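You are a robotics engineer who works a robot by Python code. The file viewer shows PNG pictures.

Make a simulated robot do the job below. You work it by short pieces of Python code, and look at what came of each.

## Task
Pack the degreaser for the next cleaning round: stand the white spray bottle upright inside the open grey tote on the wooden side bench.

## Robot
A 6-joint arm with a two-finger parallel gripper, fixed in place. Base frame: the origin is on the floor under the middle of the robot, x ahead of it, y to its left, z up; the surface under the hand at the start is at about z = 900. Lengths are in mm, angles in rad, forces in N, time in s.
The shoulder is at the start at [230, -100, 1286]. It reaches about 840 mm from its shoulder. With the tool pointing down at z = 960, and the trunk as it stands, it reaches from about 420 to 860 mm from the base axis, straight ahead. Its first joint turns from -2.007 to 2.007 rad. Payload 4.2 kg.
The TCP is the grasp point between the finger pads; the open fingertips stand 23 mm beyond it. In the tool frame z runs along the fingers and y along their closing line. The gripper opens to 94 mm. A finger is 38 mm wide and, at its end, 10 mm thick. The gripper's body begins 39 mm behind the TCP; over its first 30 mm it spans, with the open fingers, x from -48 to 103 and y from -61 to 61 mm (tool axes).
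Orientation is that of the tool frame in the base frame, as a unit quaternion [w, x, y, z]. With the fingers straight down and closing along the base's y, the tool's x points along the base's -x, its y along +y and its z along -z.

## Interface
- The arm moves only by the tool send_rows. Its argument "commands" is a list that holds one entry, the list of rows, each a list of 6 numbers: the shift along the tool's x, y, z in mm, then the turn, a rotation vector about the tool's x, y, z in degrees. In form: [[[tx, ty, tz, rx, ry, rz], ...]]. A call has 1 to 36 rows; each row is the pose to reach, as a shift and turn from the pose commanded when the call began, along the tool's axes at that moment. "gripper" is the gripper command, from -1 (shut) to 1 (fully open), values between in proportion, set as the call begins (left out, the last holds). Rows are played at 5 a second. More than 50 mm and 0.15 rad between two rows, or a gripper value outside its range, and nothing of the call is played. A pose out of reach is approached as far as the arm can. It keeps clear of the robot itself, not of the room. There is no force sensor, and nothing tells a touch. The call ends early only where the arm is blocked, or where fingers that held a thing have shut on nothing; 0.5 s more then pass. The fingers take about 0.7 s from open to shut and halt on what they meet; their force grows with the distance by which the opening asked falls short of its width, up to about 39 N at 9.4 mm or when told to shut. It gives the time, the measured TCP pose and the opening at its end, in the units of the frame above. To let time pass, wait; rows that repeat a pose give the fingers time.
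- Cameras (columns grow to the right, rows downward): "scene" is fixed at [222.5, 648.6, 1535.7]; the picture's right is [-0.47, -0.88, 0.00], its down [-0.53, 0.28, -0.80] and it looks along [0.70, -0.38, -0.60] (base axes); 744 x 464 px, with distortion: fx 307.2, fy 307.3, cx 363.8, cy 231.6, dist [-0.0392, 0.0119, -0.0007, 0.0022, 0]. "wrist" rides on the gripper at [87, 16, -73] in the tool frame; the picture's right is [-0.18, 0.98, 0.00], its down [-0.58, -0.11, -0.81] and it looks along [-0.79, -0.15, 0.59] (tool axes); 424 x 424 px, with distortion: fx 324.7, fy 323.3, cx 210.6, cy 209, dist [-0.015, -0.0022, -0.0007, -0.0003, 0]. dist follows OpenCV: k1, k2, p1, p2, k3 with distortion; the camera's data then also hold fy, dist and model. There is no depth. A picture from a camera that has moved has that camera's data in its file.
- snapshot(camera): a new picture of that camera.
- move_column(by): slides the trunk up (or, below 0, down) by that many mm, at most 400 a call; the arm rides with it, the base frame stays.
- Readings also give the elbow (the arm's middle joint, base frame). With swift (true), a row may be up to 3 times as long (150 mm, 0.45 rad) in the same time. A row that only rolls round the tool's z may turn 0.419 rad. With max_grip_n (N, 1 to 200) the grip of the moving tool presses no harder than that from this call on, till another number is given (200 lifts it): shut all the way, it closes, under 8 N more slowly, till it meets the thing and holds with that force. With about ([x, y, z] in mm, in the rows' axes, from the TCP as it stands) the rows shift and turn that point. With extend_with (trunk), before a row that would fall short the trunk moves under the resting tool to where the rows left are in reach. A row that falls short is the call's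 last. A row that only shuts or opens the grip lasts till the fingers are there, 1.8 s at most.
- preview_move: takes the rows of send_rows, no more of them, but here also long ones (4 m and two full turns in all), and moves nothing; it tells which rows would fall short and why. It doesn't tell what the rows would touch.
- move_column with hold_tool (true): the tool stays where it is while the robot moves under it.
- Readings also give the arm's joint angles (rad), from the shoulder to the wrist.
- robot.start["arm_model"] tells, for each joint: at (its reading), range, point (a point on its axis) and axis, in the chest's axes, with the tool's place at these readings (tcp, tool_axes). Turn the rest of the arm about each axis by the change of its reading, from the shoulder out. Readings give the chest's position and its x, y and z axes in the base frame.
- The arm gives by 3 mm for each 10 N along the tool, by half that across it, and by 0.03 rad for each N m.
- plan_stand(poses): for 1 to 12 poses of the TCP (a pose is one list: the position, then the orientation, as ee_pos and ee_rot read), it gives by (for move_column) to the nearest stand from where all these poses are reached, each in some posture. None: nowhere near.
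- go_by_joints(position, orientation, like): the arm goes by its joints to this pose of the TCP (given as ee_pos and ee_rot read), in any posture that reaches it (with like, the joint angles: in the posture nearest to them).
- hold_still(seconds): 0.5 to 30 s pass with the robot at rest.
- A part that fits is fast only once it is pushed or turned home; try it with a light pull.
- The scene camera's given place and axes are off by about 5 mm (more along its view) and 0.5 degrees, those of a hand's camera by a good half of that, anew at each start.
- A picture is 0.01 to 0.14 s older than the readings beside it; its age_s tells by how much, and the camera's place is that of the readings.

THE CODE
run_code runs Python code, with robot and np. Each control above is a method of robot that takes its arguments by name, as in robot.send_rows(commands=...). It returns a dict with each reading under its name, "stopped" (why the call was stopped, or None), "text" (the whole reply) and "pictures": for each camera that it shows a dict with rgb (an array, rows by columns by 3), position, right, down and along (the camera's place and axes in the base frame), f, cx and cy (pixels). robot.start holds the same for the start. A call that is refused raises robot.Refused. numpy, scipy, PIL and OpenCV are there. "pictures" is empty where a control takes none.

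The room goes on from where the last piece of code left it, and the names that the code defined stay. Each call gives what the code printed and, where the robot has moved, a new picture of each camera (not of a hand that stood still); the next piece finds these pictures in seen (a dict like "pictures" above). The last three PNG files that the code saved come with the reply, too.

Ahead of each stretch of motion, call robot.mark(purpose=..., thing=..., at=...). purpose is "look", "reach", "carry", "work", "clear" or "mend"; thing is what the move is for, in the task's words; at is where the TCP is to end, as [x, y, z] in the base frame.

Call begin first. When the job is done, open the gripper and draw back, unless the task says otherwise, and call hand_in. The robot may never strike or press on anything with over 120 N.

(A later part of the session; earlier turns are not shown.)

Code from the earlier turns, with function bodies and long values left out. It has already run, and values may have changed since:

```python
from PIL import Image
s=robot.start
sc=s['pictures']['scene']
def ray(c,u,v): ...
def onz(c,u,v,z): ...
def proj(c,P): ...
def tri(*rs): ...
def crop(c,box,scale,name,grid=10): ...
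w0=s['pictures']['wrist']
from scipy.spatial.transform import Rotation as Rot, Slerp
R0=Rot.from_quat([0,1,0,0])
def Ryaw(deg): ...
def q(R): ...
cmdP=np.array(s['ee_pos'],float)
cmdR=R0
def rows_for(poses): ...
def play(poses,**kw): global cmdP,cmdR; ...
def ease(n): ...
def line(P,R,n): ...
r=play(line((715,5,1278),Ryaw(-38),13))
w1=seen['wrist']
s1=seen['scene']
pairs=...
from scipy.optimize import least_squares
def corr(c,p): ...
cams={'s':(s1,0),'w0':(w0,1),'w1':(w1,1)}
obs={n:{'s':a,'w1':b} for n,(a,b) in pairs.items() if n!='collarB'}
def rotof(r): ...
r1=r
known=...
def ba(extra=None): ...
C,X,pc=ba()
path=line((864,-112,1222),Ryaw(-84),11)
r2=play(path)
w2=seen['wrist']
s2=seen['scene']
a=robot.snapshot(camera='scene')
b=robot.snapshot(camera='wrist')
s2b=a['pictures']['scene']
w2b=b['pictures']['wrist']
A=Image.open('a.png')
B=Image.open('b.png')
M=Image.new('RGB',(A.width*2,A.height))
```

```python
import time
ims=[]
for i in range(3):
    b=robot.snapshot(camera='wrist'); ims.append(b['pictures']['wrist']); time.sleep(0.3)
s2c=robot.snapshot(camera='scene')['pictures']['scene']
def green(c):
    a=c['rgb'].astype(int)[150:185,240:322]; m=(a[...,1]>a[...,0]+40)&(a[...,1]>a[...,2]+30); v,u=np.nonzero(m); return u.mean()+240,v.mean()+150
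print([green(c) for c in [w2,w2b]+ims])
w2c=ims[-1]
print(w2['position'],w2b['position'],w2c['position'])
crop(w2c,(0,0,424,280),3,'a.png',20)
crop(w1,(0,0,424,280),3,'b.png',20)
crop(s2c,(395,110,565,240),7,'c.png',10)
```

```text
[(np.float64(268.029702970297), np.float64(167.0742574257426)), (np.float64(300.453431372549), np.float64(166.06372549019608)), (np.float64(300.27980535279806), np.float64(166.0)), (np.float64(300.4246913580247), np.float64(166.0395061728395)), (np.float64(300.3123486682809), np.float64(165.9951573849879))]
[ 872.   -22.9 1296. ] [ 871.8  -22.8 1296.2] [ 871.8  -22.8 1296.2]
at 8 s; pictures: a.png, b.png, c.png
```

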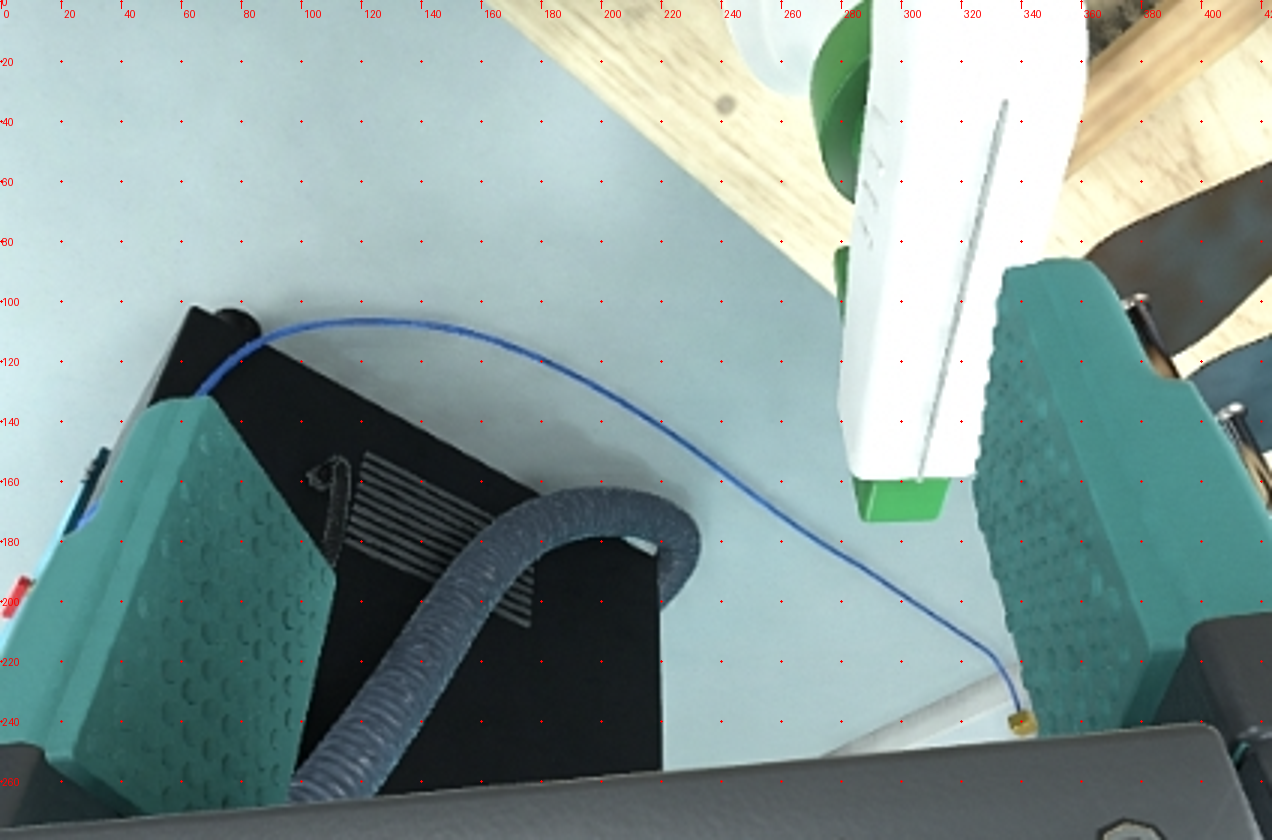

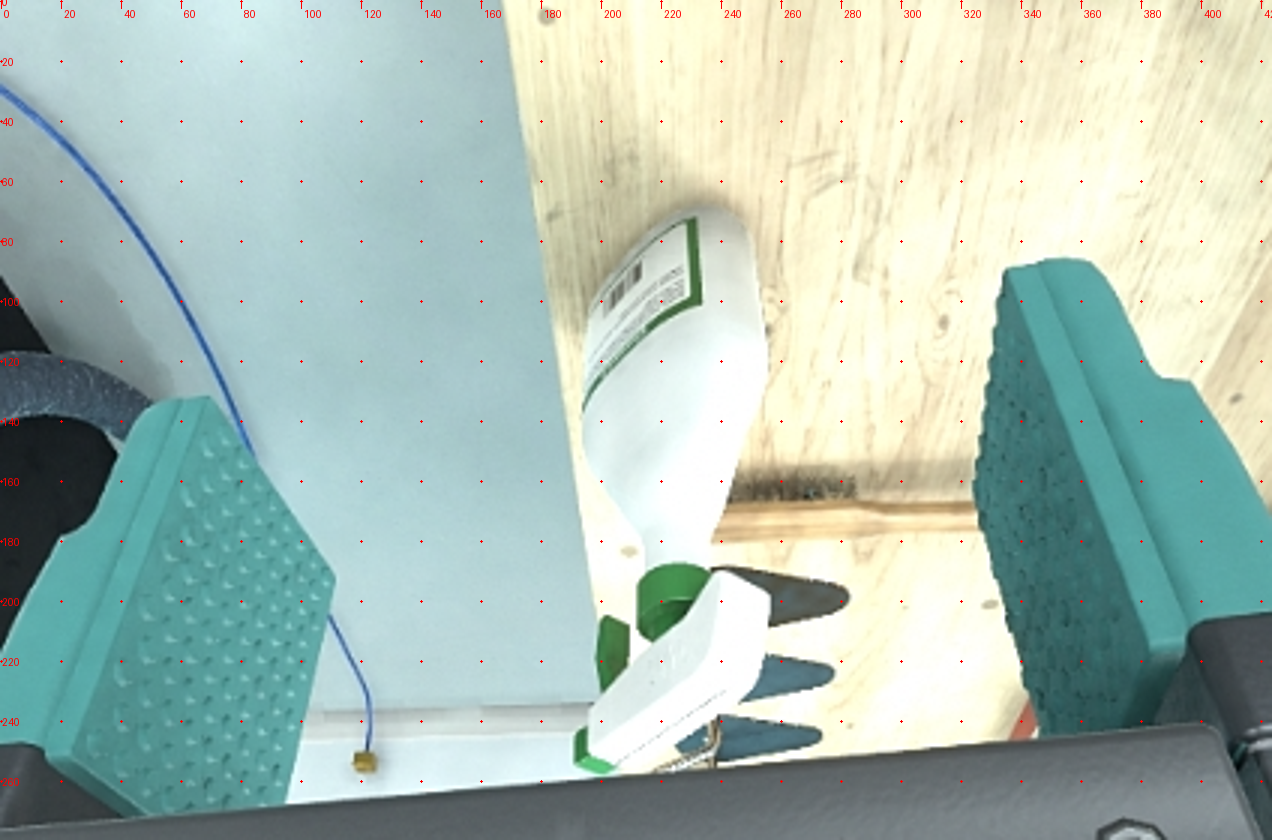

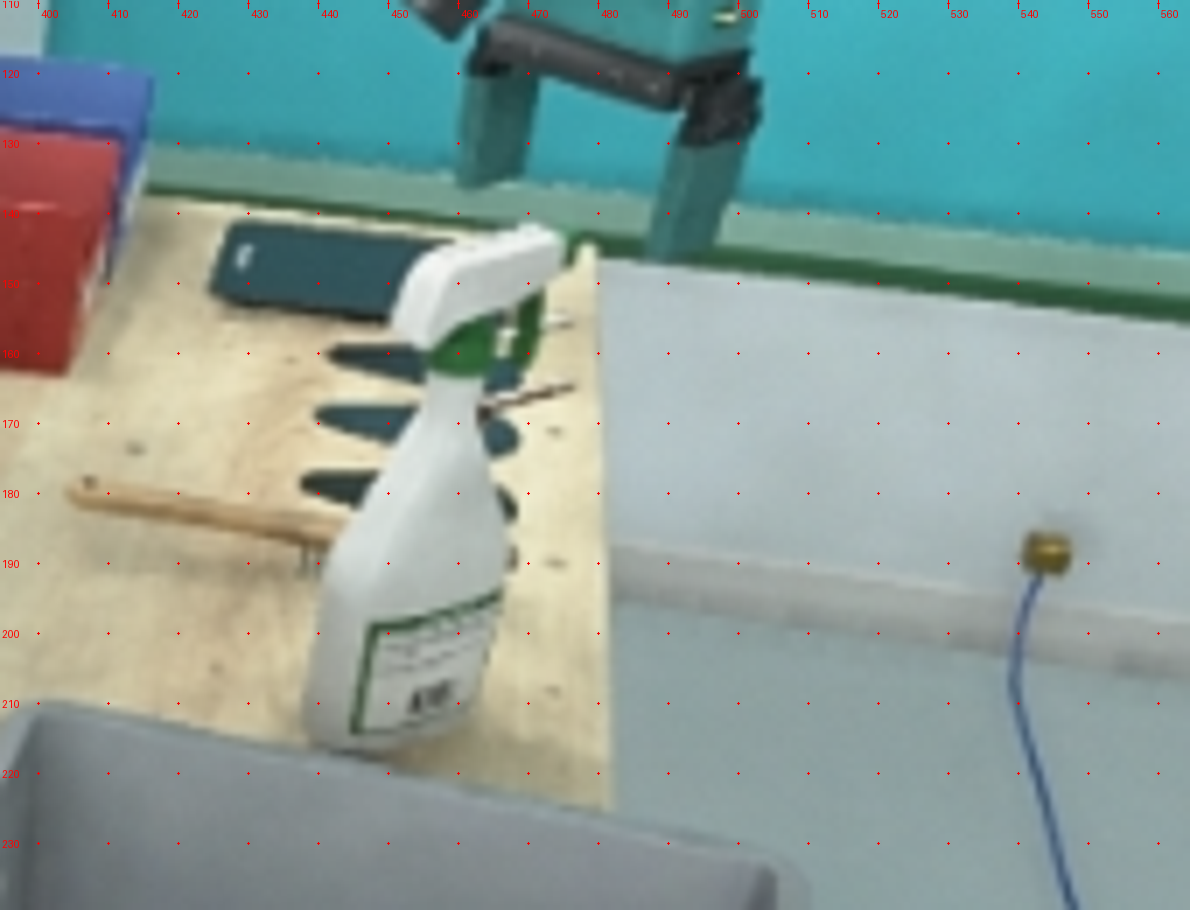

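```python
cams['w2']=(w2c,1)
obs['valve']['w2']=(340,240.2)
obs['knot']={'s':(473.7,190),'w1':(209.3,183.3),'w2':(241.3,34.3)}
obs['knot2']={'s':(473.6,208.2),'w1':(184,71.5)}
obs['knot3']={'s':(425.3,205),'w1':(314,107)}
obs['knot4']={'s':(413.7,173.6),'w1':(329.5,201)}
obs['seamR']={'w1':(241,230)}; obs['seamF']={'w1':(205,254.5)}; obs['nozR']={'w1':(201,257.5)}; obs['trigL']={'w1':(201,204.5)}
new={'seamR':{'w2':(334.5,32.7)},'seamF':{'w2':(306,160)},'nozzle':{'w2':(288,173),'s':(477.3,144.3)},'nozR':{'w2':(312,172.3)},'trigL':{'w2':(278.5,82)},
 'labelBL':{'s':(444.6,214.4)},'labelTL':{'s':(447.3,198.5)},'barcode':{'s':(456,209)},'rearR':{'s':(455.3,159.3)},'rearL':{'s':(450.3,156.5)}}
known+= [('s',np.array(r2['ee_pos'])+rotof(r2).apply([0,-52,23]),(492,146)),('s',np.array(r2['ee_pos'])+rotof(r2).apply([0,52,23]),(464.6,135.3))]
names=list(obs)
X0=np.array([X[n] if n in X else (onz(w1,*obs[n]['w1'],900 if 'knot' in n else 1160)) for n in names])
piv=np.array([875,-145,0.])
def mv(x,t): return Rot.from_euler('z',t[2],degrees=True).apply(x-piv)+piv+[t[0],t[1],0]
def res(p):
    C={k:corr(c,p[6*i:6*i+6]) for k,(c,i) in cams.items()}
    t=p[12:15];zb=p[15]; XX=p[16:].reshape(-1,3); e=[p[:6]/[5,5,8,.5,.5,.5],p[6:12]/[3,3,4,.3,.3,.3]]
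    for n,x in zip(names,XX):
        for k,uv in obs[n].items(): e.append((proj(C[k],x)[0]-uv)/(0.7 if k=='s' else 1.0))
        for k,uv in new.get(n,{}).items(): e.append((proj(C[k],mv(x,t))[0]-uv)/(0.7 if k=='s' else 1.0))
        if 'knot' in n: e.append([(x[2]-zb)/0.5])
        if n.startswith('tip'): e.append([(x[2]-zb-2)/2])
    for k,x,uv in known: e.append((proj(C[k],x)[0]-uv)/1.0)
    return np.concatenate(e)
o=least_squares(res,np.r_[pc,35,35,0,900,X0.ravel()],loss='soft_l1',x_scale='jac')
sd=np.sqrt(np.diag(np.linalg.inv(o.jac.T@o.jac)))
print(np.round(o.x[:16],2).tolist(),sd[:16],o.cost)
C={k:corr(c,o.x[6*i:6*i+6]) for k,(c,i) in cams.items()}; pc=o.x[:12]; T=o.x[12:15]
X=dict(zip(names,o.x[16:].reshape(-1,3)))
for n,d in zip(names,sd[16:].reshape(-1,3)): print(n,X[n],d, mv(X[n],T) if n in new or n=='trigtip' else '')
for y in (-47,47):
    for x in (-19,19): print(x,y,proj(C['w0'],np.array(s['ee_pos'])+R0.apply([x,y,23])))
```

```text
[4.38, 1.42, -3.35, 0.53, 0.43, -0.12, 5.54, -0.74, -2.5, -0.45, 0.27, 0.08, 44.13, 31.67, -5.26, 930.09] [3.9 2.9 6.5 0.3 0.2 0.3 2.5 2.1 3.1 0.3 0.3 0.2 2.2 2.1 1.6 8.5] 113.13370234309602
labelBL [851.4 -96.2 926.2] [3.6 3.7 5.6] [900.1 -62.6 926.2]
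labelTL [852.7 -97.2 992.2] [3.6 3.8 5.2] [901.3 -63.7 992.2]
barcode [ 843.8 -137.7  941.4] [3.6 4.2 5.9] [ 888.7 -103.2  941.4]
trigtip [ 871.2 -173.6 1111.1] [6.7 8.1 6.7] [ 912.7 -141.5 1111.1]
nozzle [ 873.5 -200.6 1167.5] [4.7 5.2 3.8] [ 912.5 -168.5 1167.5]
rearR [ 858.4 -103.5 1134.1] [4.8 4.9 4.6] [ 906.4  -70.5 1134.1]
rearL [ 879.1  -98.3 1137.1] [5.3 4.9 4.7] [ 927.5  -67.2 1137.1]
tip1 [1135.5 -226.9  931.5] [9.2 7.6 8.7] 
tip2 [1206.6 -296.5  931.7] [10.6  9.2  8.7] 
tip3 [1277.2 -366.2  931.8] [12.1 10.7  8.7] 
valve [ 1587.9 -1951.3   224.6] [41.1 88.2 50.7] 
floor [777.5 227.7 918.7] [6.5 3.3 8. ] 
rim [ 788.   225.2 1089.5] [6.  3.  5.2] 
gl [1042.6  398.1  925.8] [11.2  3.7  9.3] 
knot [ 900.5 -202.3  930.2] [2.9 4.3 8.5] 
knot2 [ 801.4 -137.7  930.1] [3.5 5.  8.5] 
knot3 [987.6 -49.8 930. ] [6.5 4.1 8.5] 
knot4 [1221.6 -165.8  930. ] [10.9  6.7  8.5] 
seamR [ 872.9 -116.  1172.9] [4.6 3.4 4.2] [ 919.7  -84.3 1172.9]
seamF [ 878.5 -182.2 1174.5] [5.  5.9 4.9] [ 919.2 -150.7 1174.5]
nozR [ 887.3 -198.9 1168.5] [5.6 6.5 5.1] [ 926.4 -168.1 1168.5]
trigL [ 872.8 -182.3 1102.8] [4.5 4.9 5.7] [ 913.5 -150.3 1102.8]
-19 -47 [[106.  187.6]]
19 -47 [[ 62.3 124.9]]
-19 47 [[311.2 162.1]]
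19 47 [[318.7  84.5]]
at 8 s; pictures: none, as the robot has not moved
```

```python
for k,uv in (('s',(473.7,190)),('s',(473.6,208.2)),('s',(425.3,205)),('s',(413.7,173.6)),('w1',(209.3,183.3)),('w1',(314,107)),('w1',(329.5,201)),('w2',(241.3,34.3)),('w2',(317,104))): print(k,uv,onz(C[k],*uv,900))
crop(w2,(280,70,350,130),8,'a.png',10)
cams['w2a']=(w2,1)
obs['knot']={'s':(473.7,190),'w1':(209.3,183.3),'w2a':(316.7,103.5)}
obs['knot2']={'s':(473.6,208.2),'w2':(241.3,34.3)}
X0=np.array([X[n] if 'knot' not in n else onz(C['s'],*obs[n]['s'],900) for n in names])
o=least_squares(res,np.r_[pc,35,35,0,900,X0.ravel()],loss='soft_l1',x_scale='jac')
sd=np.sqrt(np.diag(np.linalg.inv(o.jac.T@o.jac)))
print(np.round(o.x[:16],2).tolist(),sd[:16],o.cost)
C={k:corr(c,o.x[6*i:6*i+6]) for k,(c,i) in cams.items()}; pc=o.x[:12]; T=o.x[12:15]
X=dict(zip(names,o.x[16:].reshape(-1,3)))
for n,d in zip(names,sd[16:].reshape(-1,3)): print(n,X[n],d, mv(X[n],T) if n in new or n=='trigtip' else '',[ (k,proj(C[k],X[n])[0]-uv) for k,uv in obs[n].items()])
for y in (-47,47):
    for x in (-19,19): print(x,y,proj(C['w0'],np.array(s['ee_pos'])+R0.apply([x,y,23])))
```

```text
s (473.7, 190) [1018.2 -332.2  900. ]
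s (473.6, 208.2) [ 908.6 -223.3  900. ]
s (425.3, 205) [1016.8  -69.6  900. ]
s (413.7, 173.6) [1269.7 -196.6  900. ]
w1 (209.3, 183.3) [1011.4 -322.2  900. ]
w1 (314, 107) [1011.1  -59.6  900. ]
w1 (329.5, 201) [1261.6 -184.4  900. ]
w2 (241.3, 34.3) [ 901.  -216.7  900. ]
w2 (317, 104) [1010.2 -325.8  900. ]
[1.97, -1.58, -7.06, 0.18, 0.56, -0.18, 4.57, -0.76, -1.35, -0.39, -0.01, 0.07, 44.63, 32.78, -6.0, 904.73] [3.5 2.6 6.8 0.2 0.2 0.2 2.1 2.1 2.7 0.2 0.2 0.2 2.2 2.  1.5 4.6] 7.84740048630235
labelBL [ 851.6 -100.5  920.7] [3.2 3.3 5.4] [901.  -65.6 920.7] [('s', array([-0.1,  0.2])), ('w1', array([-0.3,  0. ]))]
labelTL [ 853.1 -101.4  987.3] [3.3 3.4 5. ] [902.4 -66.6 987.3] [('s', array([-0.1,  0.3])), ('w1', array([-0., -0.]))]
barcode [ 843.8 -142.1  936.3] [3.3 3.9 5.7] [ 888.9 -106.1  936.3] [('s', array([ 0.1, -0.4])), ('w1', array([-0.1,  0. ]))]
trigtip [ 873.  -179.7 1106.4] [6.6 8.  6.7] [ 914.  -146.5 1106.4] [('s', array([0.1, 0. ])), ('w1', array([0.1, 0. ]))]
nozzle [ 872.1 -203.  1166.2] [4.9 5.6 3.8] [ 910.7 -169.6 1166.2] [('s', array([0.4, 0.1])), ('w1', array([ 0.2, -0. ]))]
rearR [ 859.9 -108.2 1130.1] [4.7 4.8 4.5] [ 908.4  -74.  1130.1] [('s', array([ 0.2, -0. ])), ('w1', array([0.1, 0.1]))]
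rearL [ 881.3 -103.3 1132.7] [5.2 4.8 4.5] [ 930.3  -71.4 1132.7] [('s', array([0., 0.])), ('w1', array([-0.,  0.]))]
tip1 [1159.1 -248.8  906.7] [5.6 4.5 5. ]  [('s', array([-0.2, -0.2])), ('w1', array([-0.2, -0.1]))]
tip2 [1234.1 -322.6  906.8] [6.4 5.3 5. ]  [('s', array([-0.1, -0. ])), ('w1', array([-0.2, -0. ]))]
tip3 [1308.4 -396.3  906.7] [7.3 6.1 5. ]  [('s', array([0.1, 0.1])), ('w1', array([0.1, 0.1]))]
valve [ 1578.9 -1957.8   217.6] [34.3 74.7 43.8]  [('s', array([-0.3,  0.1])), ('w1', array([-0.6, -0.2])), ('w2', array([0.2, 0.3]))]
floor [783.2 223.4 910.2] [6.3 2.9 7.7]  [('s', array([-0.1, -0.3])), ('w0', array([-0. , -0.3]))]
rim [ 793.4  221.4 1084.5] [5.8 2.8 4.7]  [('s', array([0. , 0.4])), ('w0', array([-0.1,  0.4]))]
gl [1053.7  395.8  915.4] [10.7  3.5  8.3]  [('s', array([0. , 0.3])), ('w0', array([-0. ,  0.4]))]
knot [1004.1 -320.6  904.7] [2.9 3.4 4.6]  [('s', array([0.3, 0.1])), ('w1', array([-0. ,  0.1])), ('w2a', array([ 0.1, -0.2]))]
knot2 [ 897.8 -214.3  904.7] [2.2 2.4 4.6]  [('s', array([ 0.2, -0. ])), ('w2', array([ 0. , -0.1]))]
knot3 [1004.4  -60.9  904.7] [3.7 2.7 4.6]  [('s', array([0.1, 0. ])), ('w1', array([0.1, 0. ]))]
knot4 [1250.8 -184.6  904.7] [6.  4.  4.6]  [('s', array([0.2, 0.1])), ('w1', array([0.2, 0.1]))]
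seamR [ 870.4 -117.9 1172.7] [4.4 3.3 4. ] [ 917.9  -84.8 1172.7] [('w1', array([ 0.6, -0.1]))]
seamF [ 876.8 -184.4 1173.5] [5.2 6.  4.8] [ 917.3 -151.6 1173.5] [('w1', array([-0.6,  0.5]))]
nozR [ 885.8 -201.3 1167.2] [5.8 6.7 5.2] [ 924.5 -169.4 1167.2] [('w1', array([ 0., -0.]))]
trigL [ 870.8 -184.3 1102.1] [4.6 5.  5.7] [ 911.3 -150.9 1102.1] [('w1', array([ 0.5, -0.2]))]
-19 -47 [[109.  187.9]]
19 -47 [[ 65.5 124.6]]
-19 47 [[316. 162.]]
19 47 [[324.5  83.4]]
at 8 s; pictures: a.png
```

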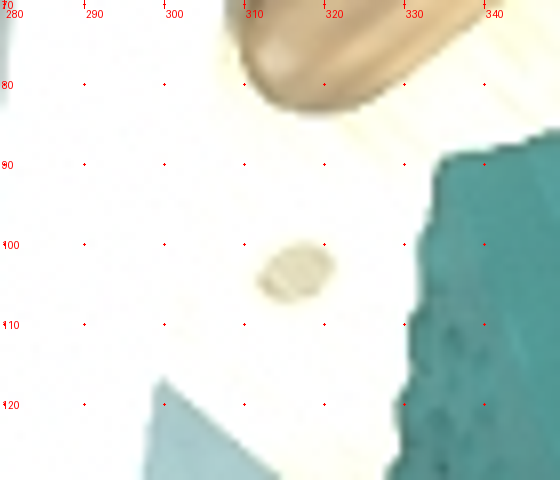

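```python
ax=X['seamF']-X['seamR']; ax[2]=0; ax/=np.linalg.norm(ax); nx=np.array([-ax[1],ax[0],0])
print(ax*100,nx*100)
def onplane(c,u,v,off):
    o_,d=ray(c,u,v); t=((X['seamR']+nx*off-o_)@nx)/(d@nx); return o_+t*d
for n,uv,off in (('side rear bottom',(238,190),-13),('side kink',(229,205),-13),('side bot mid',(217,213.5),-13),('side bot front',(196,236.5),-13),('side top front',(196,250),-12),('side top rear',(234,219),-12),
   ('collar bot L',(212,196),-11),('collar top L',(212,208),-11),('collar bot near',(225.5,187.2),-11),('collar top near',(226,199.3),-11),('collar axis',(225.7,197),0),('trigger tip',(205,206),0),('trig top',(200,230),-6)):
    print(n,mv(onplane(C['w1'],*uv,off),T))
print('base outline',[mv(onz(C['w1'],u,v,907),T) for u,v in ((236,67.5),(244,71),(249,77),(226,70),(214,78),(204,90),(196,103))])
print('head width',[onz(C['w2'],u,v,z) for u,v,z in ((362,20,1166),(302,20,1168),(290,20,1140),(347,85,1167),(294,85,1168),(283,85,1143),(324,157,1168),(284,157,1168))])
print('collar',[onz(C['w2'],u,v,z) for u,v,z in ((272,48,1128),(284,67,1128),(289,18,1128),(270,30,1110))])
for z in (1082,1085):
    print('rim',[onz(C['s'],u,v,z) for u,v in ((399.5,211),(345,313),(502,364),(506,232))])
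print('floor',[onz(C['s'],u,v,908) for u,v in ((396,260.5),(487,281.5),(369,319),(480,354))],[onz(C['s'],u,v,904) for u,v in ((350,365),(475,409))])
def Rt(yaw,tilt): return Rot.from_euler('y',-tilt,degrees=True)*Ryaw(yaw)
for x,t in ((900,5),(903,6),(905,6),(908,7),(917,10)):
    print(x,t,robot.preview_move(commands=[rows_for([((x-15,-108,1215),Rt(-89,t-1)),((x-3,-108,1195),Rt(-90,t)),((x,-108,1156),Rt(-90,t))])])['text'])
```

```text
[  9.6 -99.5   0. ] [99.5  9.6  0. ]
side rear bottom [ 905.   -71.9 1133.8]
side kink [ 904.9  -87.7 1144.3]
side bot mid [ 904.7 -109.2 1143.3]
side bot front [ 904.3 -150.7 1153.3]
side top front [ 905.3 -151.4 1170.9]
side top rear [ 905.9  -81.9 1165.3]
collar bot L [ 906.6 -121.2 1109.7]
collar top L [ 906.6 -121.3 1127.7]
collar bot near [ 906.8  -95.  1113.4]
collar top near [ 906.8  -94.9 1131.1]
collar axis [ 917.7 -108.7 1114.1]
trigger tip [ 917.3 -151.5 1102. ]
trig top [ 911.3 -153.  1140.4]
base outline [array([908.1, -62.2, 907. ]), array([921.2, -59.6, 907. ]), array([933.6, -62.7, 907. ]), array([898.6, -73.9, 907. ]), array([891.9, -94.7, 907. ]), array([ 891.4, -120.3,  907. ]), array([ 894.5, -147.4,  907. ])]
head width [array([ 929.6,  -84.1, 1166. ]), array([ 906.2,  -81.4, 1168. ]), array([ 907.3,  -93.9, 1140. ]), array([ 930.5, -111.6, 1167. ]), array([ 906.6, -109. , 1168. ]), array([ 906.6, -125.5, 1143. ]), array([ 928.8, -156.1, 1168. ]), array([ 906.5, -154.2, 1168. ])]
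collar [array([ 901.7, -113. , 1128. ]), array([ 909.1, -124.4, 1128. ]), array([ 909. ,  -98.5, 1128. ]), array([ 902.6, -112.3, 1110. ])]
rim [array([ 793.5,  219.6, 1082. ]), array([ 551.6,  502.6, 1082. ]), array([ 340.9,  325.8, 1082. ]), array([ 586.7,   35.4, 1082. ])]
rim [array([ 789.7,  222.4, 1085. ]), array([ 549.4,  503.6, 1085. ]), array([ 340.,  328., 1085.]), array([ 584.2,   39.4, 1085. ])]
floor [array([784.1, 222.5, 908. ]), array([586.4,  42.2, 908. ]), array([633.2, 402.3, 908. ]), array([429.1, 228.3, 908. ])] [array([547.8, 498.2, 904. ]), array([347. , 322.9, 904. ])]
900 5 every row is in reach
903 6 every row is in reach
905 6 every row is in reach
908 7 every row is in reach
917 10 every row is in reach
at 8 s; pictures: scene, wrist
```

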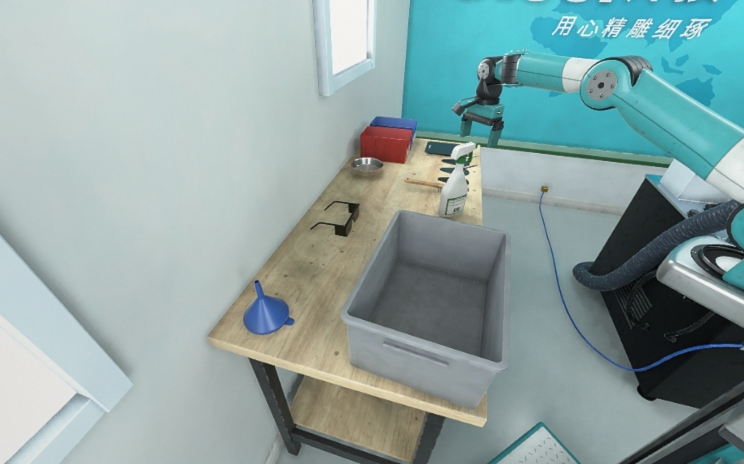

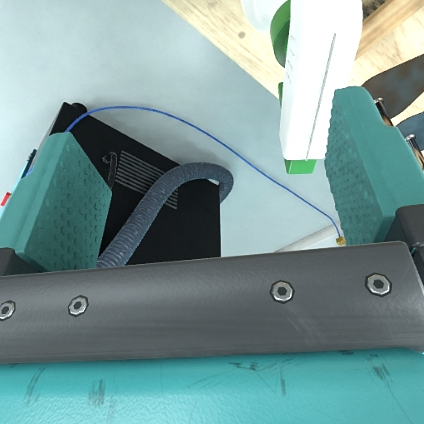

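```python
def bez(pts,t):
    p=[np.array(a,float) for a in pts]
    while len(p)>1: p=[(1-t)*a+t*b for a,b in zip(p,p[1:])]
    return p[0]
G=np.array([902,-109,1156.]); RG=Rt(-90,5.5)
sl=Slerp([0,1],Rot.concatenate([cmdR,RG]))
path=[(bez([cmdP,(903,-109,1220),G],t),sl(min(1,t*1.6))) for t in ease(9)]
print(robot.preview_move(commands=[rows_for(path)])['text'])
robot.mark(purpose='reach',thing='white spray bottle',at=G.tolist())
r3=play(path)
```

```text
every row is in reach
t: 10.1
ee_pos: [902.9, -109.9, 1155.5]
ee_rot: [0.034, 0.706, 0.707, 0.032]
opening: 94.0
joint angles: [0.012, 1.265, 0.0, 0.501, 0.009, 1.281, 1.548]
elbow: [576.4, -107.7, 1359.1]
joints allow a turn about the tool's z of: [1.396, -4.538]
trunk travel left (down, up): [-881.0, 109.0]
chest position: [230.3, 0.1, 1285.8]
chest axes: [[1.0, 0.0, -0.0001], [0.0, 1.0, 0.0001], [0.0001, -0.0001, 1.0]]
at 10 s; pictures: scene, wrist
```

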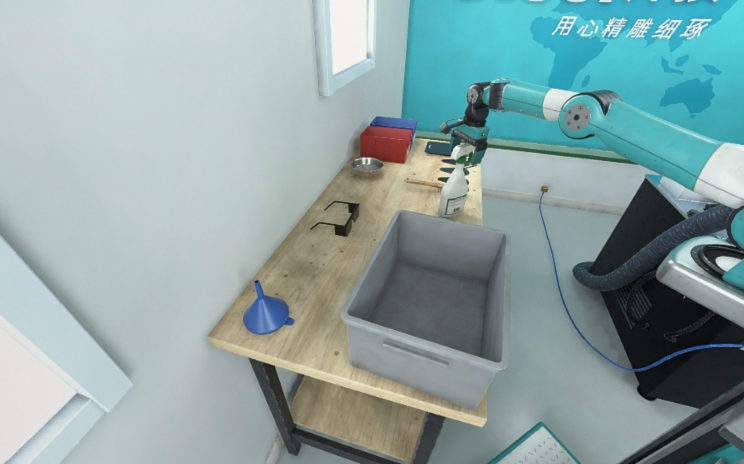

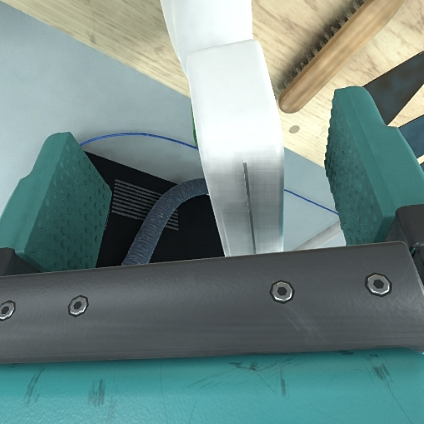

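```python
w3=seen['wrist']; s3=seen['scene']
c3=corr(w3,pc[6:])
for n in ('seamR','rearR','rearL','seamF'): print(n,proj(c3,mv(X[n],T)))
print('knot',proj(c3,X['knot']))
print('seamR tri',tri(ray(c3,244.5,162.5),ray(C['w2'],334.5,32.7)),tri(ray(w3,244.5,162.5),ray(w2c,334.5,32.7)))
crop(w3,(140,0,380,270),4,'a.png',10)
crop(s3,(425,110,505,230),9,'b.png',10)
```

```text
seamR [[240.  169.5]]
rearR [[187.   55.5]]
rearL [[256.2  35.6]]
seamF [[256.2 275.9]]
knot [[294.7 129. ]]
seamR tri (array([ 919.5,  -87. , 1168.3]), [0.1, 0.1]) (array([ 914.9,  -87.5, 1167.1]), [0.0, 0.0])
at 10 s; pictures: a.png, b.png
```

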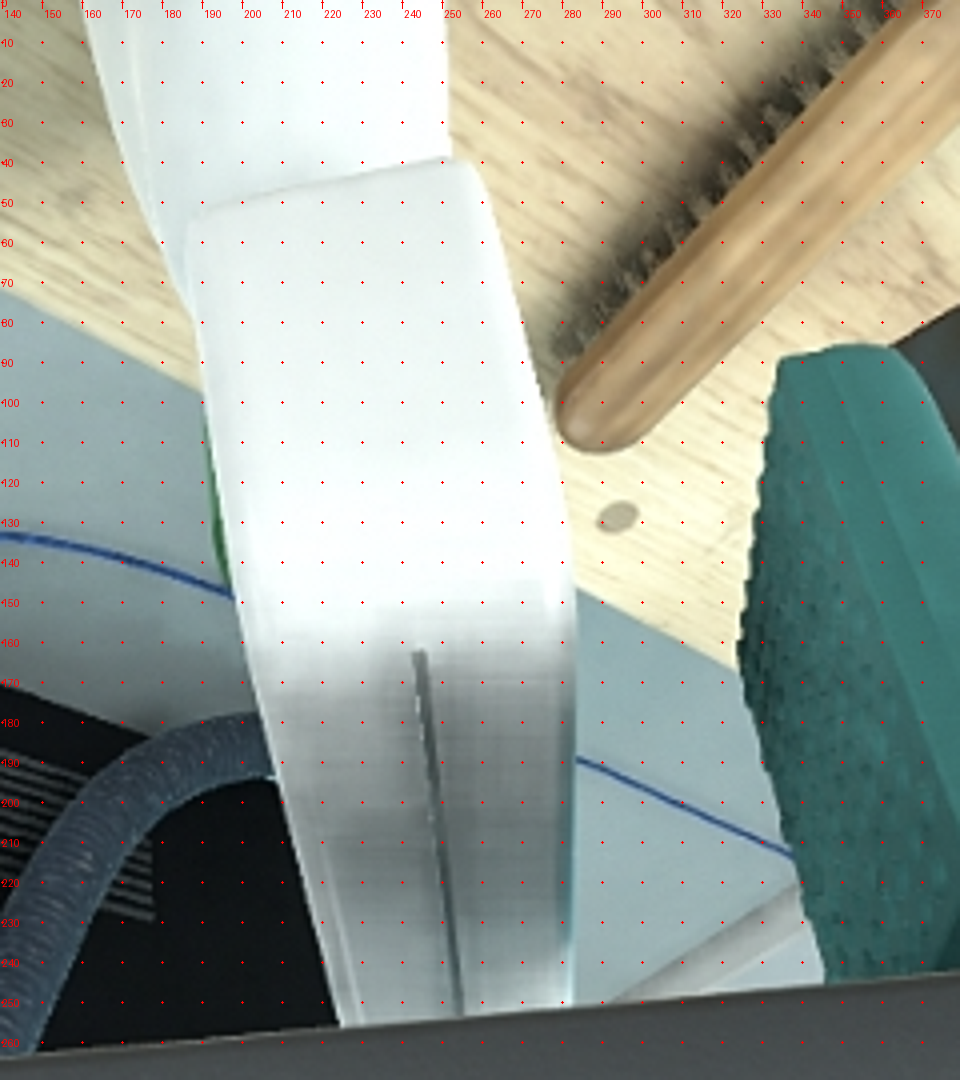

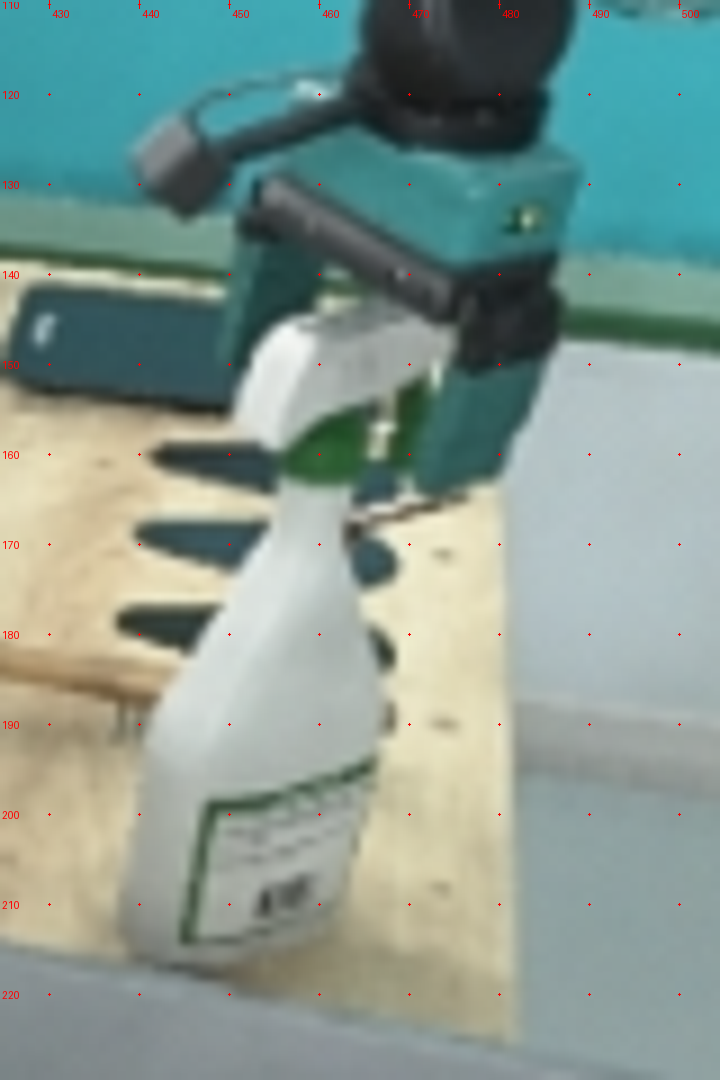

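```python
robot.mark(purpose='reach',thing='white spray bottle',at=G.tolist())
r4=play([(G,RG)],gripper=-1,max_grip_n=38)
```

```text
t: 11.1
ee_pos: [900.4, -109.4, 1155.3]
ee_rot: [0.03, 0.706, 0.707, 0.027]
opening: 23.8
joint angles: [0.01, 1.271, 0.0, 0.487, 0.017, 1.304, 1.543]
elbow: [574.5, -105.9, 1354.7]
joints allow a turn about the tool's z of: [1.396, -4.538]
trunk travel left (down, up): [-881.0, 109.0]
chest position: [230.1, 0.1, 1285.8]
chest axes: [[1.0, 0.0, 0.0], [0.0, 1.0, 0.0001], [0.0, -0.0001, 1.0]]
at 11 s; pictures: scene, wrist
```

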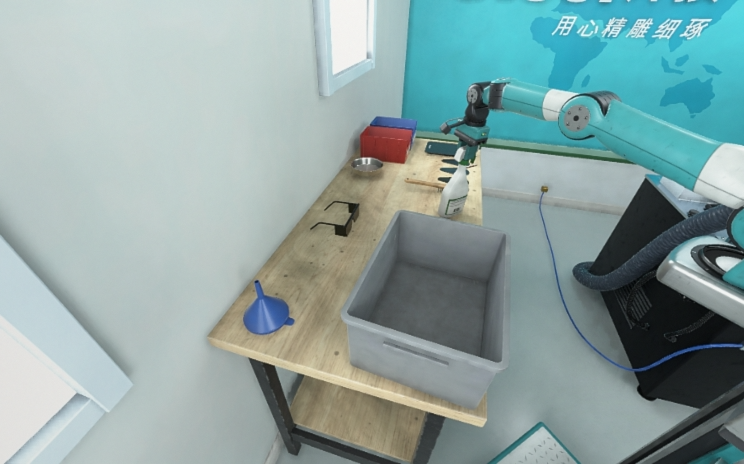

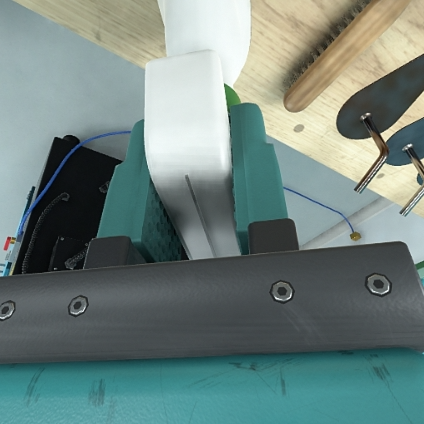

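```python
from scipy.interpolate import CubicSpline
w4=seen['wrist']; s4=seen['scene']
W=np.array([G,(892,-107,1196),(860,-83,1275),(798,-3,1358),(720,92,1380),(640,188,1374),(586,251,1335),(569,270,1255),(568,271,1185)],float)
d=np.r_[0,np.cumsum(np.linalg.norm(np.diff(W,axis=0),axis=1))]
cs=CubicSpline(d,W,bc_type='natural')
n=29
v=np.minimum(1,np.minimum((np.arange(n)+.6)/7,(n-np.arange(n)-.4)/7)); u=np.cumsum(v)/v.sum()*d[-1]
def sm(x): x=np.clip(x,0,1); return x*x*(3-2*x)
path=[(cs(a),Rt(-90+40.5*sm((a-60)/540),5.5*(1-sm(a/200)))) for a in u]
print(d[-1],np.max(np.diff(u)))
e=np.array([-0.652,0.758]); wall=np.array([690,127])
print([(round(float((p[:2]-wall)@e)),round(float(p[2]-253-1084))) for p,_ in path])
pv=robot.preview_move(commands=[rows_for(path)])['text']; print(pv)
if 'every row is in reach' in pv:
    robot.mark(purpose='carry',thing='white spray bottle',at=[568,271,1158])
    r5=play(path)
```

```text
756.3647331492834 34.07048347519299
[(-317, -178), (-315, -171), (-313, -158), (-309, -141), (-302, -120), (-291, -96), (-274, -68), (-253, -41), (-228, -16), (-201, 4), (-171, 20), (-138, 31), (-105, 38), (-71, 42), (-36, 43), (-3, 44), (31, 43), (65, 39), (100, 32), (133, 20), (160, 0), (177, -29), (185, -61), (188, -89), (189, -112), (189, -129), (189, -141), (189, -149), (189, -152)]
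every row is in reach
t: 17.2
ee_pos: [567.6, 271.5, 1184.3]
ee_rot: [0.001, 0.419, 0.908, 0.0]
opening: 23.8
joint angles: [-0.833, 0.665, 0.0, 1.627, 0.0, 0.848, 1.696]
elbow: [395.1, 83.4, 1539.3]
joints allow a turn about the tool's z of: [1.222, -4.712]
trunk travel left (down, up): [-881.0, 109.0]
chest position: [230.3, 0.4, 1285.8]
chest axes: [[1.0, 0.0, -0.0002], [0.0, 1.0, -0.0002], [0.0002, 0.0002, 1.0]]
at 17 s; pictures: scene, wrist
```

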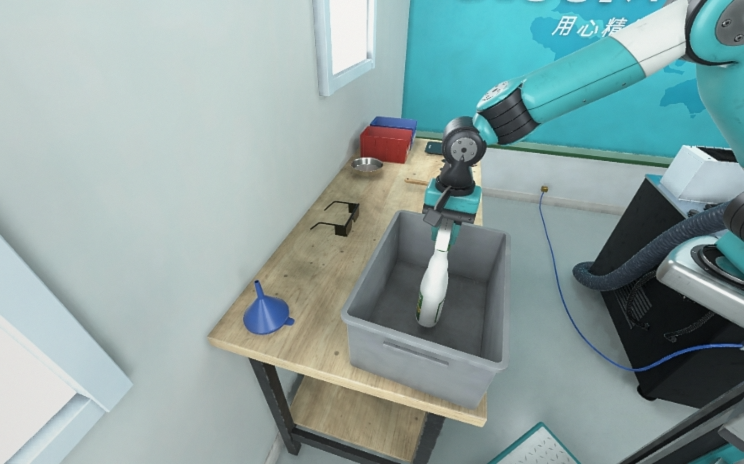

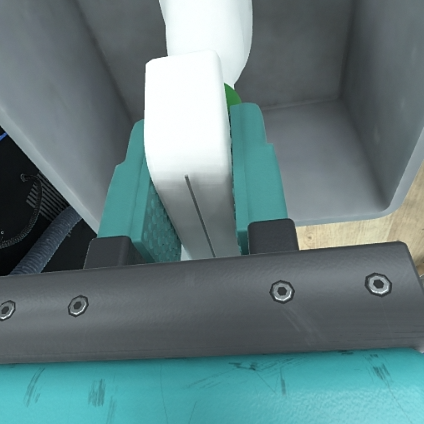

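```python
w5=seen['wrist']; s5=seen['scene']; c5=corr(w5,pc[6:])
print(tri(ray(c5,339.5,98),ray(C['s'],396,260.5),ray(C['w0'],237,152)))
P=np.array(r5['ee_pos']); R=rotof(r5)
from PIL import ImageDraw
box=(390,205,480,340);k=7
crop(s5,box,k,'a.png',10)
im=Image.open('a.png');dr=ImageDraw.Draw(im)
for a in np.linspace(0,2*np.pi,40):
    uv=proj(C['s'],P+R.apply([50*np.cos(a),27*np.sin(a),251]))[0]; x,y=(uv-box[:2]+.5)*k; dr.ellipse([x-1.5,y-1.5,x+1.5,y+1.5],fill='blue')
im.save('a.png')
crop(w5,(130,0,424,260),4,'b.png',10)
```

```text
(array([786.2, 221.3, 909.3]), [4.4, 2.6, 2.1])
at 17 s; pictures: a.png, b.png
```

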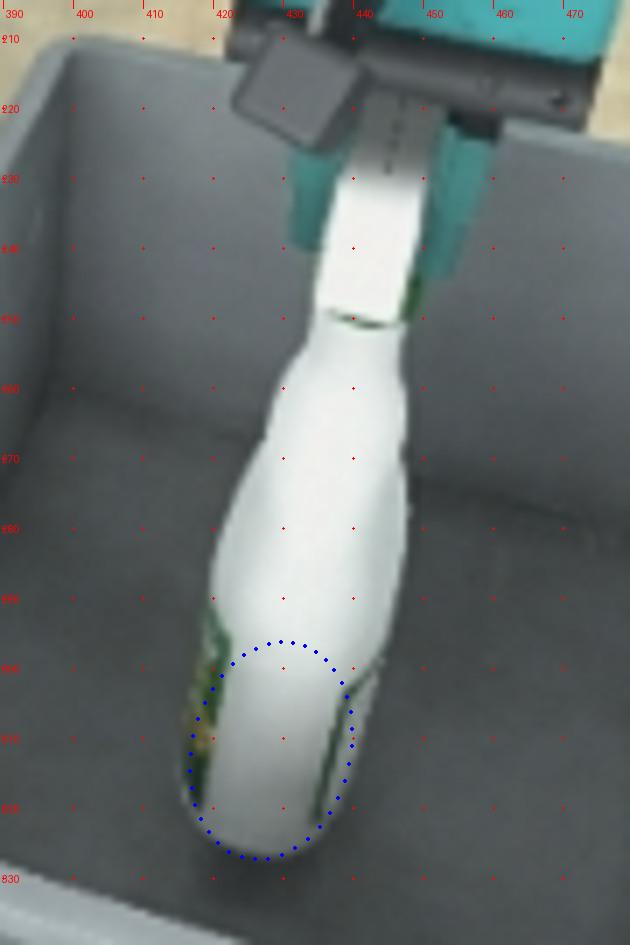

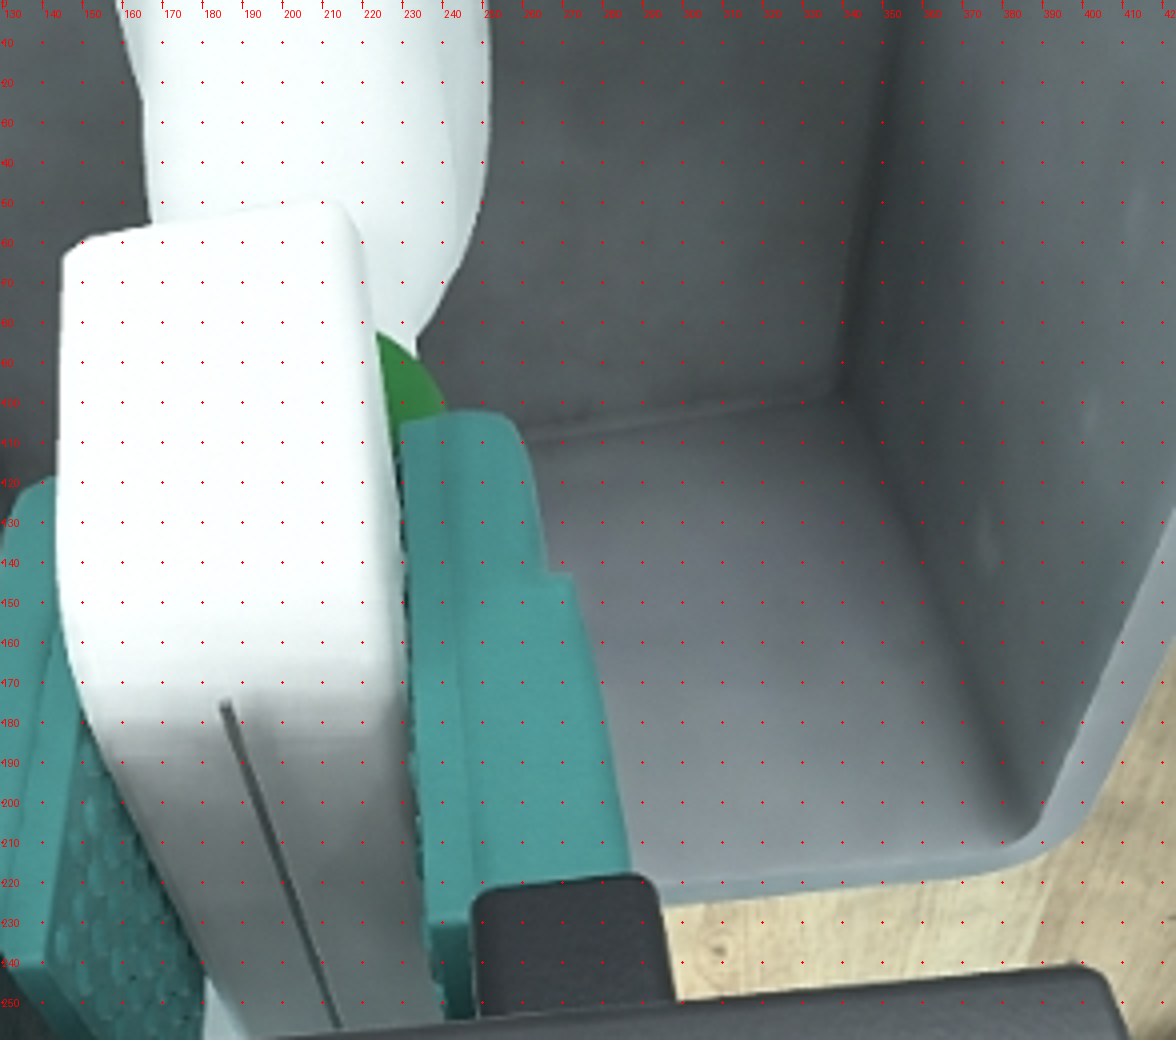

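```python
robot.mark(purpose='carry',thing='white spray bottle',at=[568,271,1156])
r6=play(line((568,271,1156),cmdR,6))
w6=seen['wrist']; s6=seen['scene']
crop(s6,box,7,'a.png',10)
crop(w6,(130,0,424,260),4,'b.png',10)
```

```text
t: 18.7
ee_pos: [567.1, 271.7, 1160.8]
ee_rot: [0.001, 0.419, 0.908, -0.001]
opening: 23.8
joint angles: [-0.836, 0.709, 0.0, 1.639, 0.005, 0.792, 1.698]
elbow: [399.6, 88.2, 1528.3]
joints allow a turn about the tool's z of: [1.222, -4.712]
trunk travel left (down, up): [-881.0, 109.0]
chest position: [230.1, 0.3, 1286.0]
chest axes: [[1.0, 0.0, 0.0], [0.0, 1.0, 0.0], [0.0, 0.0, 1.0]]
at 19 s; pictures: scene, wrist, a.png, b.png
```

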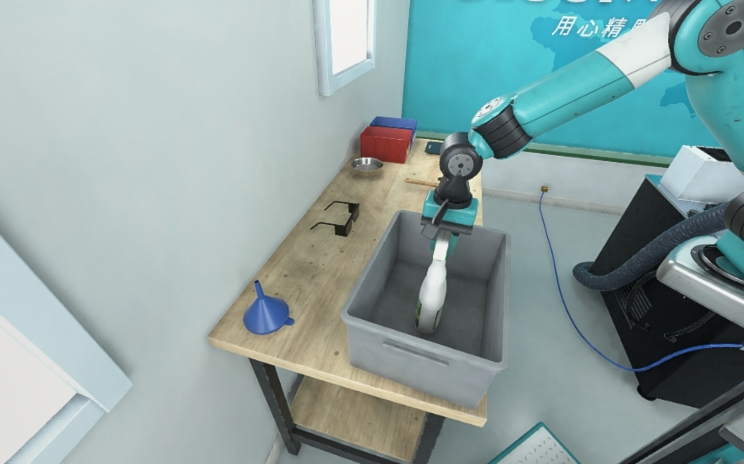

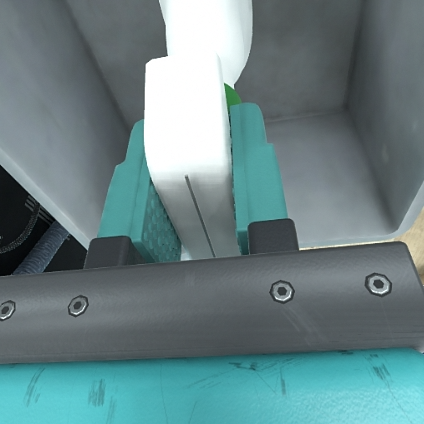

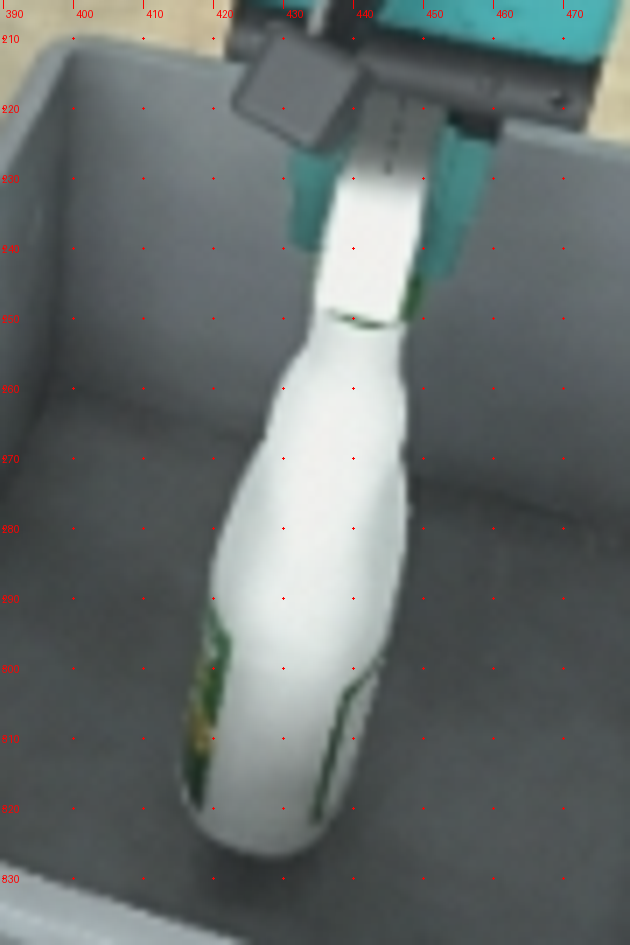

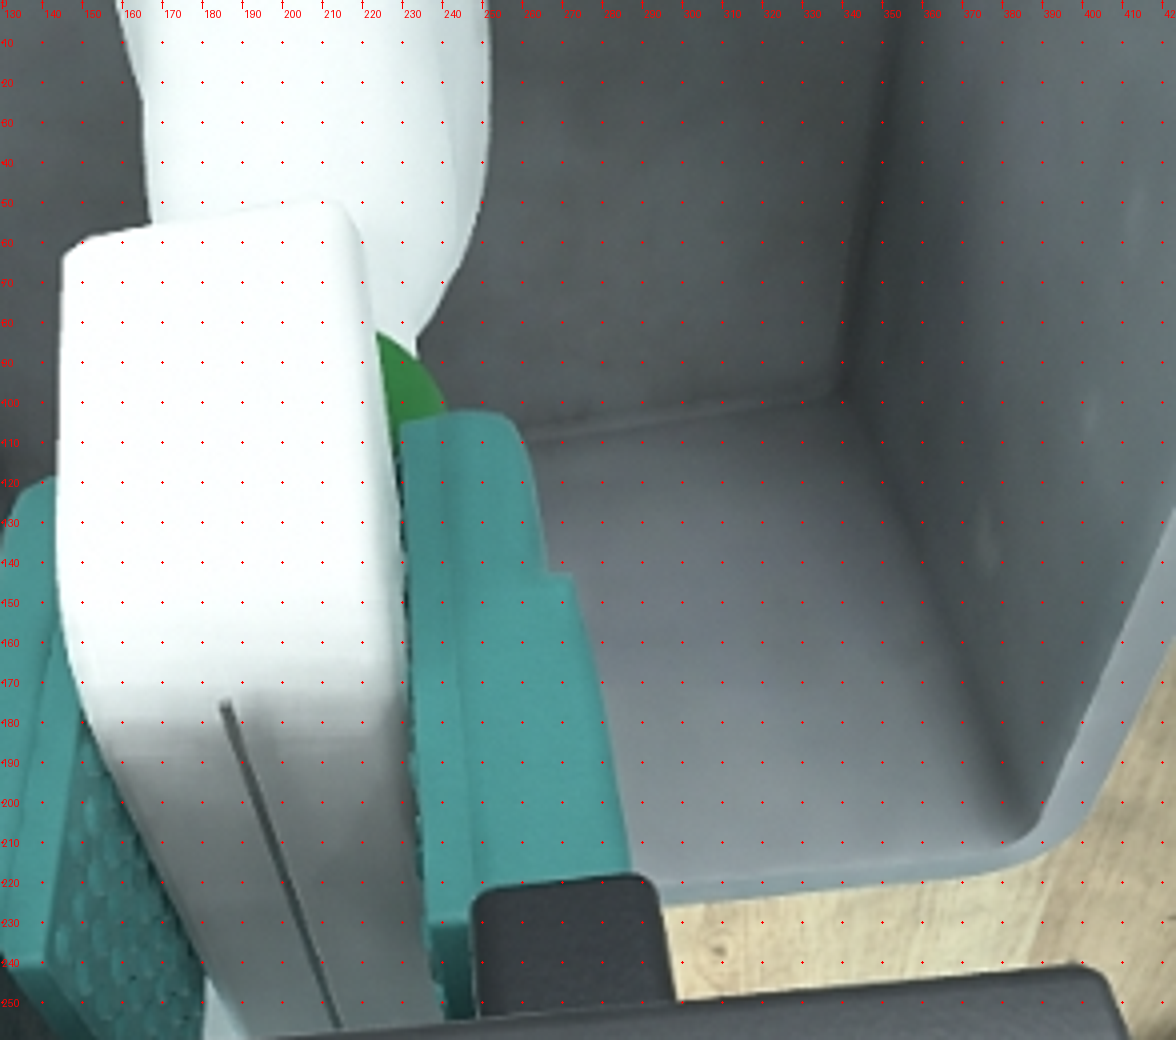

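```python
robot.mark(purpose='clear',thing='white spray bottle',at=[560,280,1310])
path=[(np.array([567.6,271.4,z]),cmdR) for z in (1160,1160.8,1161.2)]
path+=[(bez([(567.6,271.4,1161.2),(567.6,271.4,1250),(560,280,1310)],t),cmdR) for t in ease(9)]
r7=play(path,gripper=1)
```

```text
t: 21.5
ee_pos: [559.5, 279.3, 1310.9]
ee_rot: [-0.001, 0.419, 0.908, 0.0]
opening: 93.5
joint angles: [-0.853, 0.511, 0.0, 1.452, -0.007, 1.18, 1.726]
elbow: [364.4, 51.2, 1570.2]
joints allow a turn about the tool's z of: [1.222, -4.712]
trunk travel left (down, up): [-881.0, 109.0]
chest position: [230.2, 0.2, 1285.8]
chest axes: [[1.0, 0.0, -0.0001], [0.0, 1.0, 0.0], [0.0001, 0.0, 1.0]]
at 21 s; pictures: scene, wrist
```

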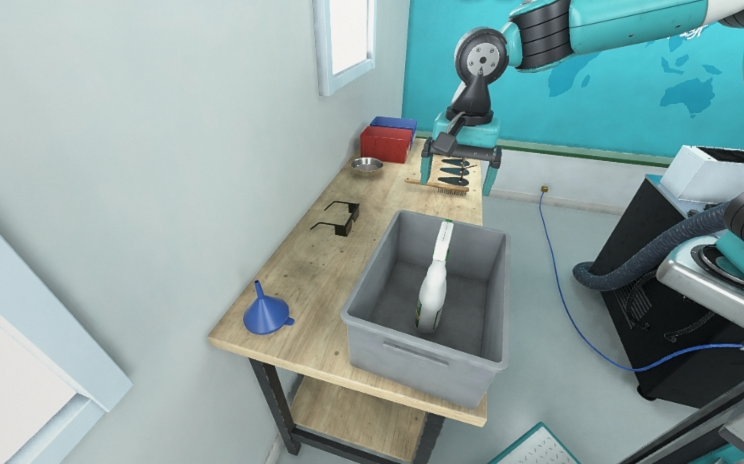

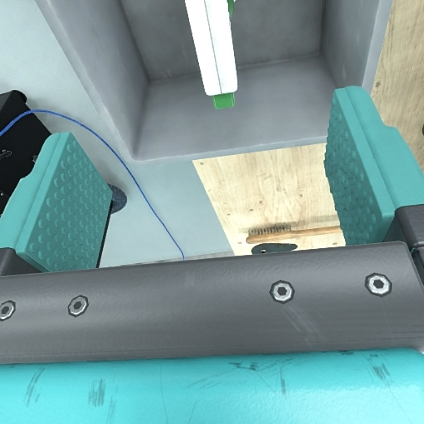

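```python
time.sleep(1)
sf=robot.snapshot(camera='scene')['pictures']['scene']
M=np.concatenate([sc['rgb'][105:430,200:530],sf['rgb'][105:430,200:530]],1)
Image.fromarray(M).resize((1584,780),Image.LANCZOS).save('cmp.png')
```

```text
at 21 s; pictures: cmp.png
```

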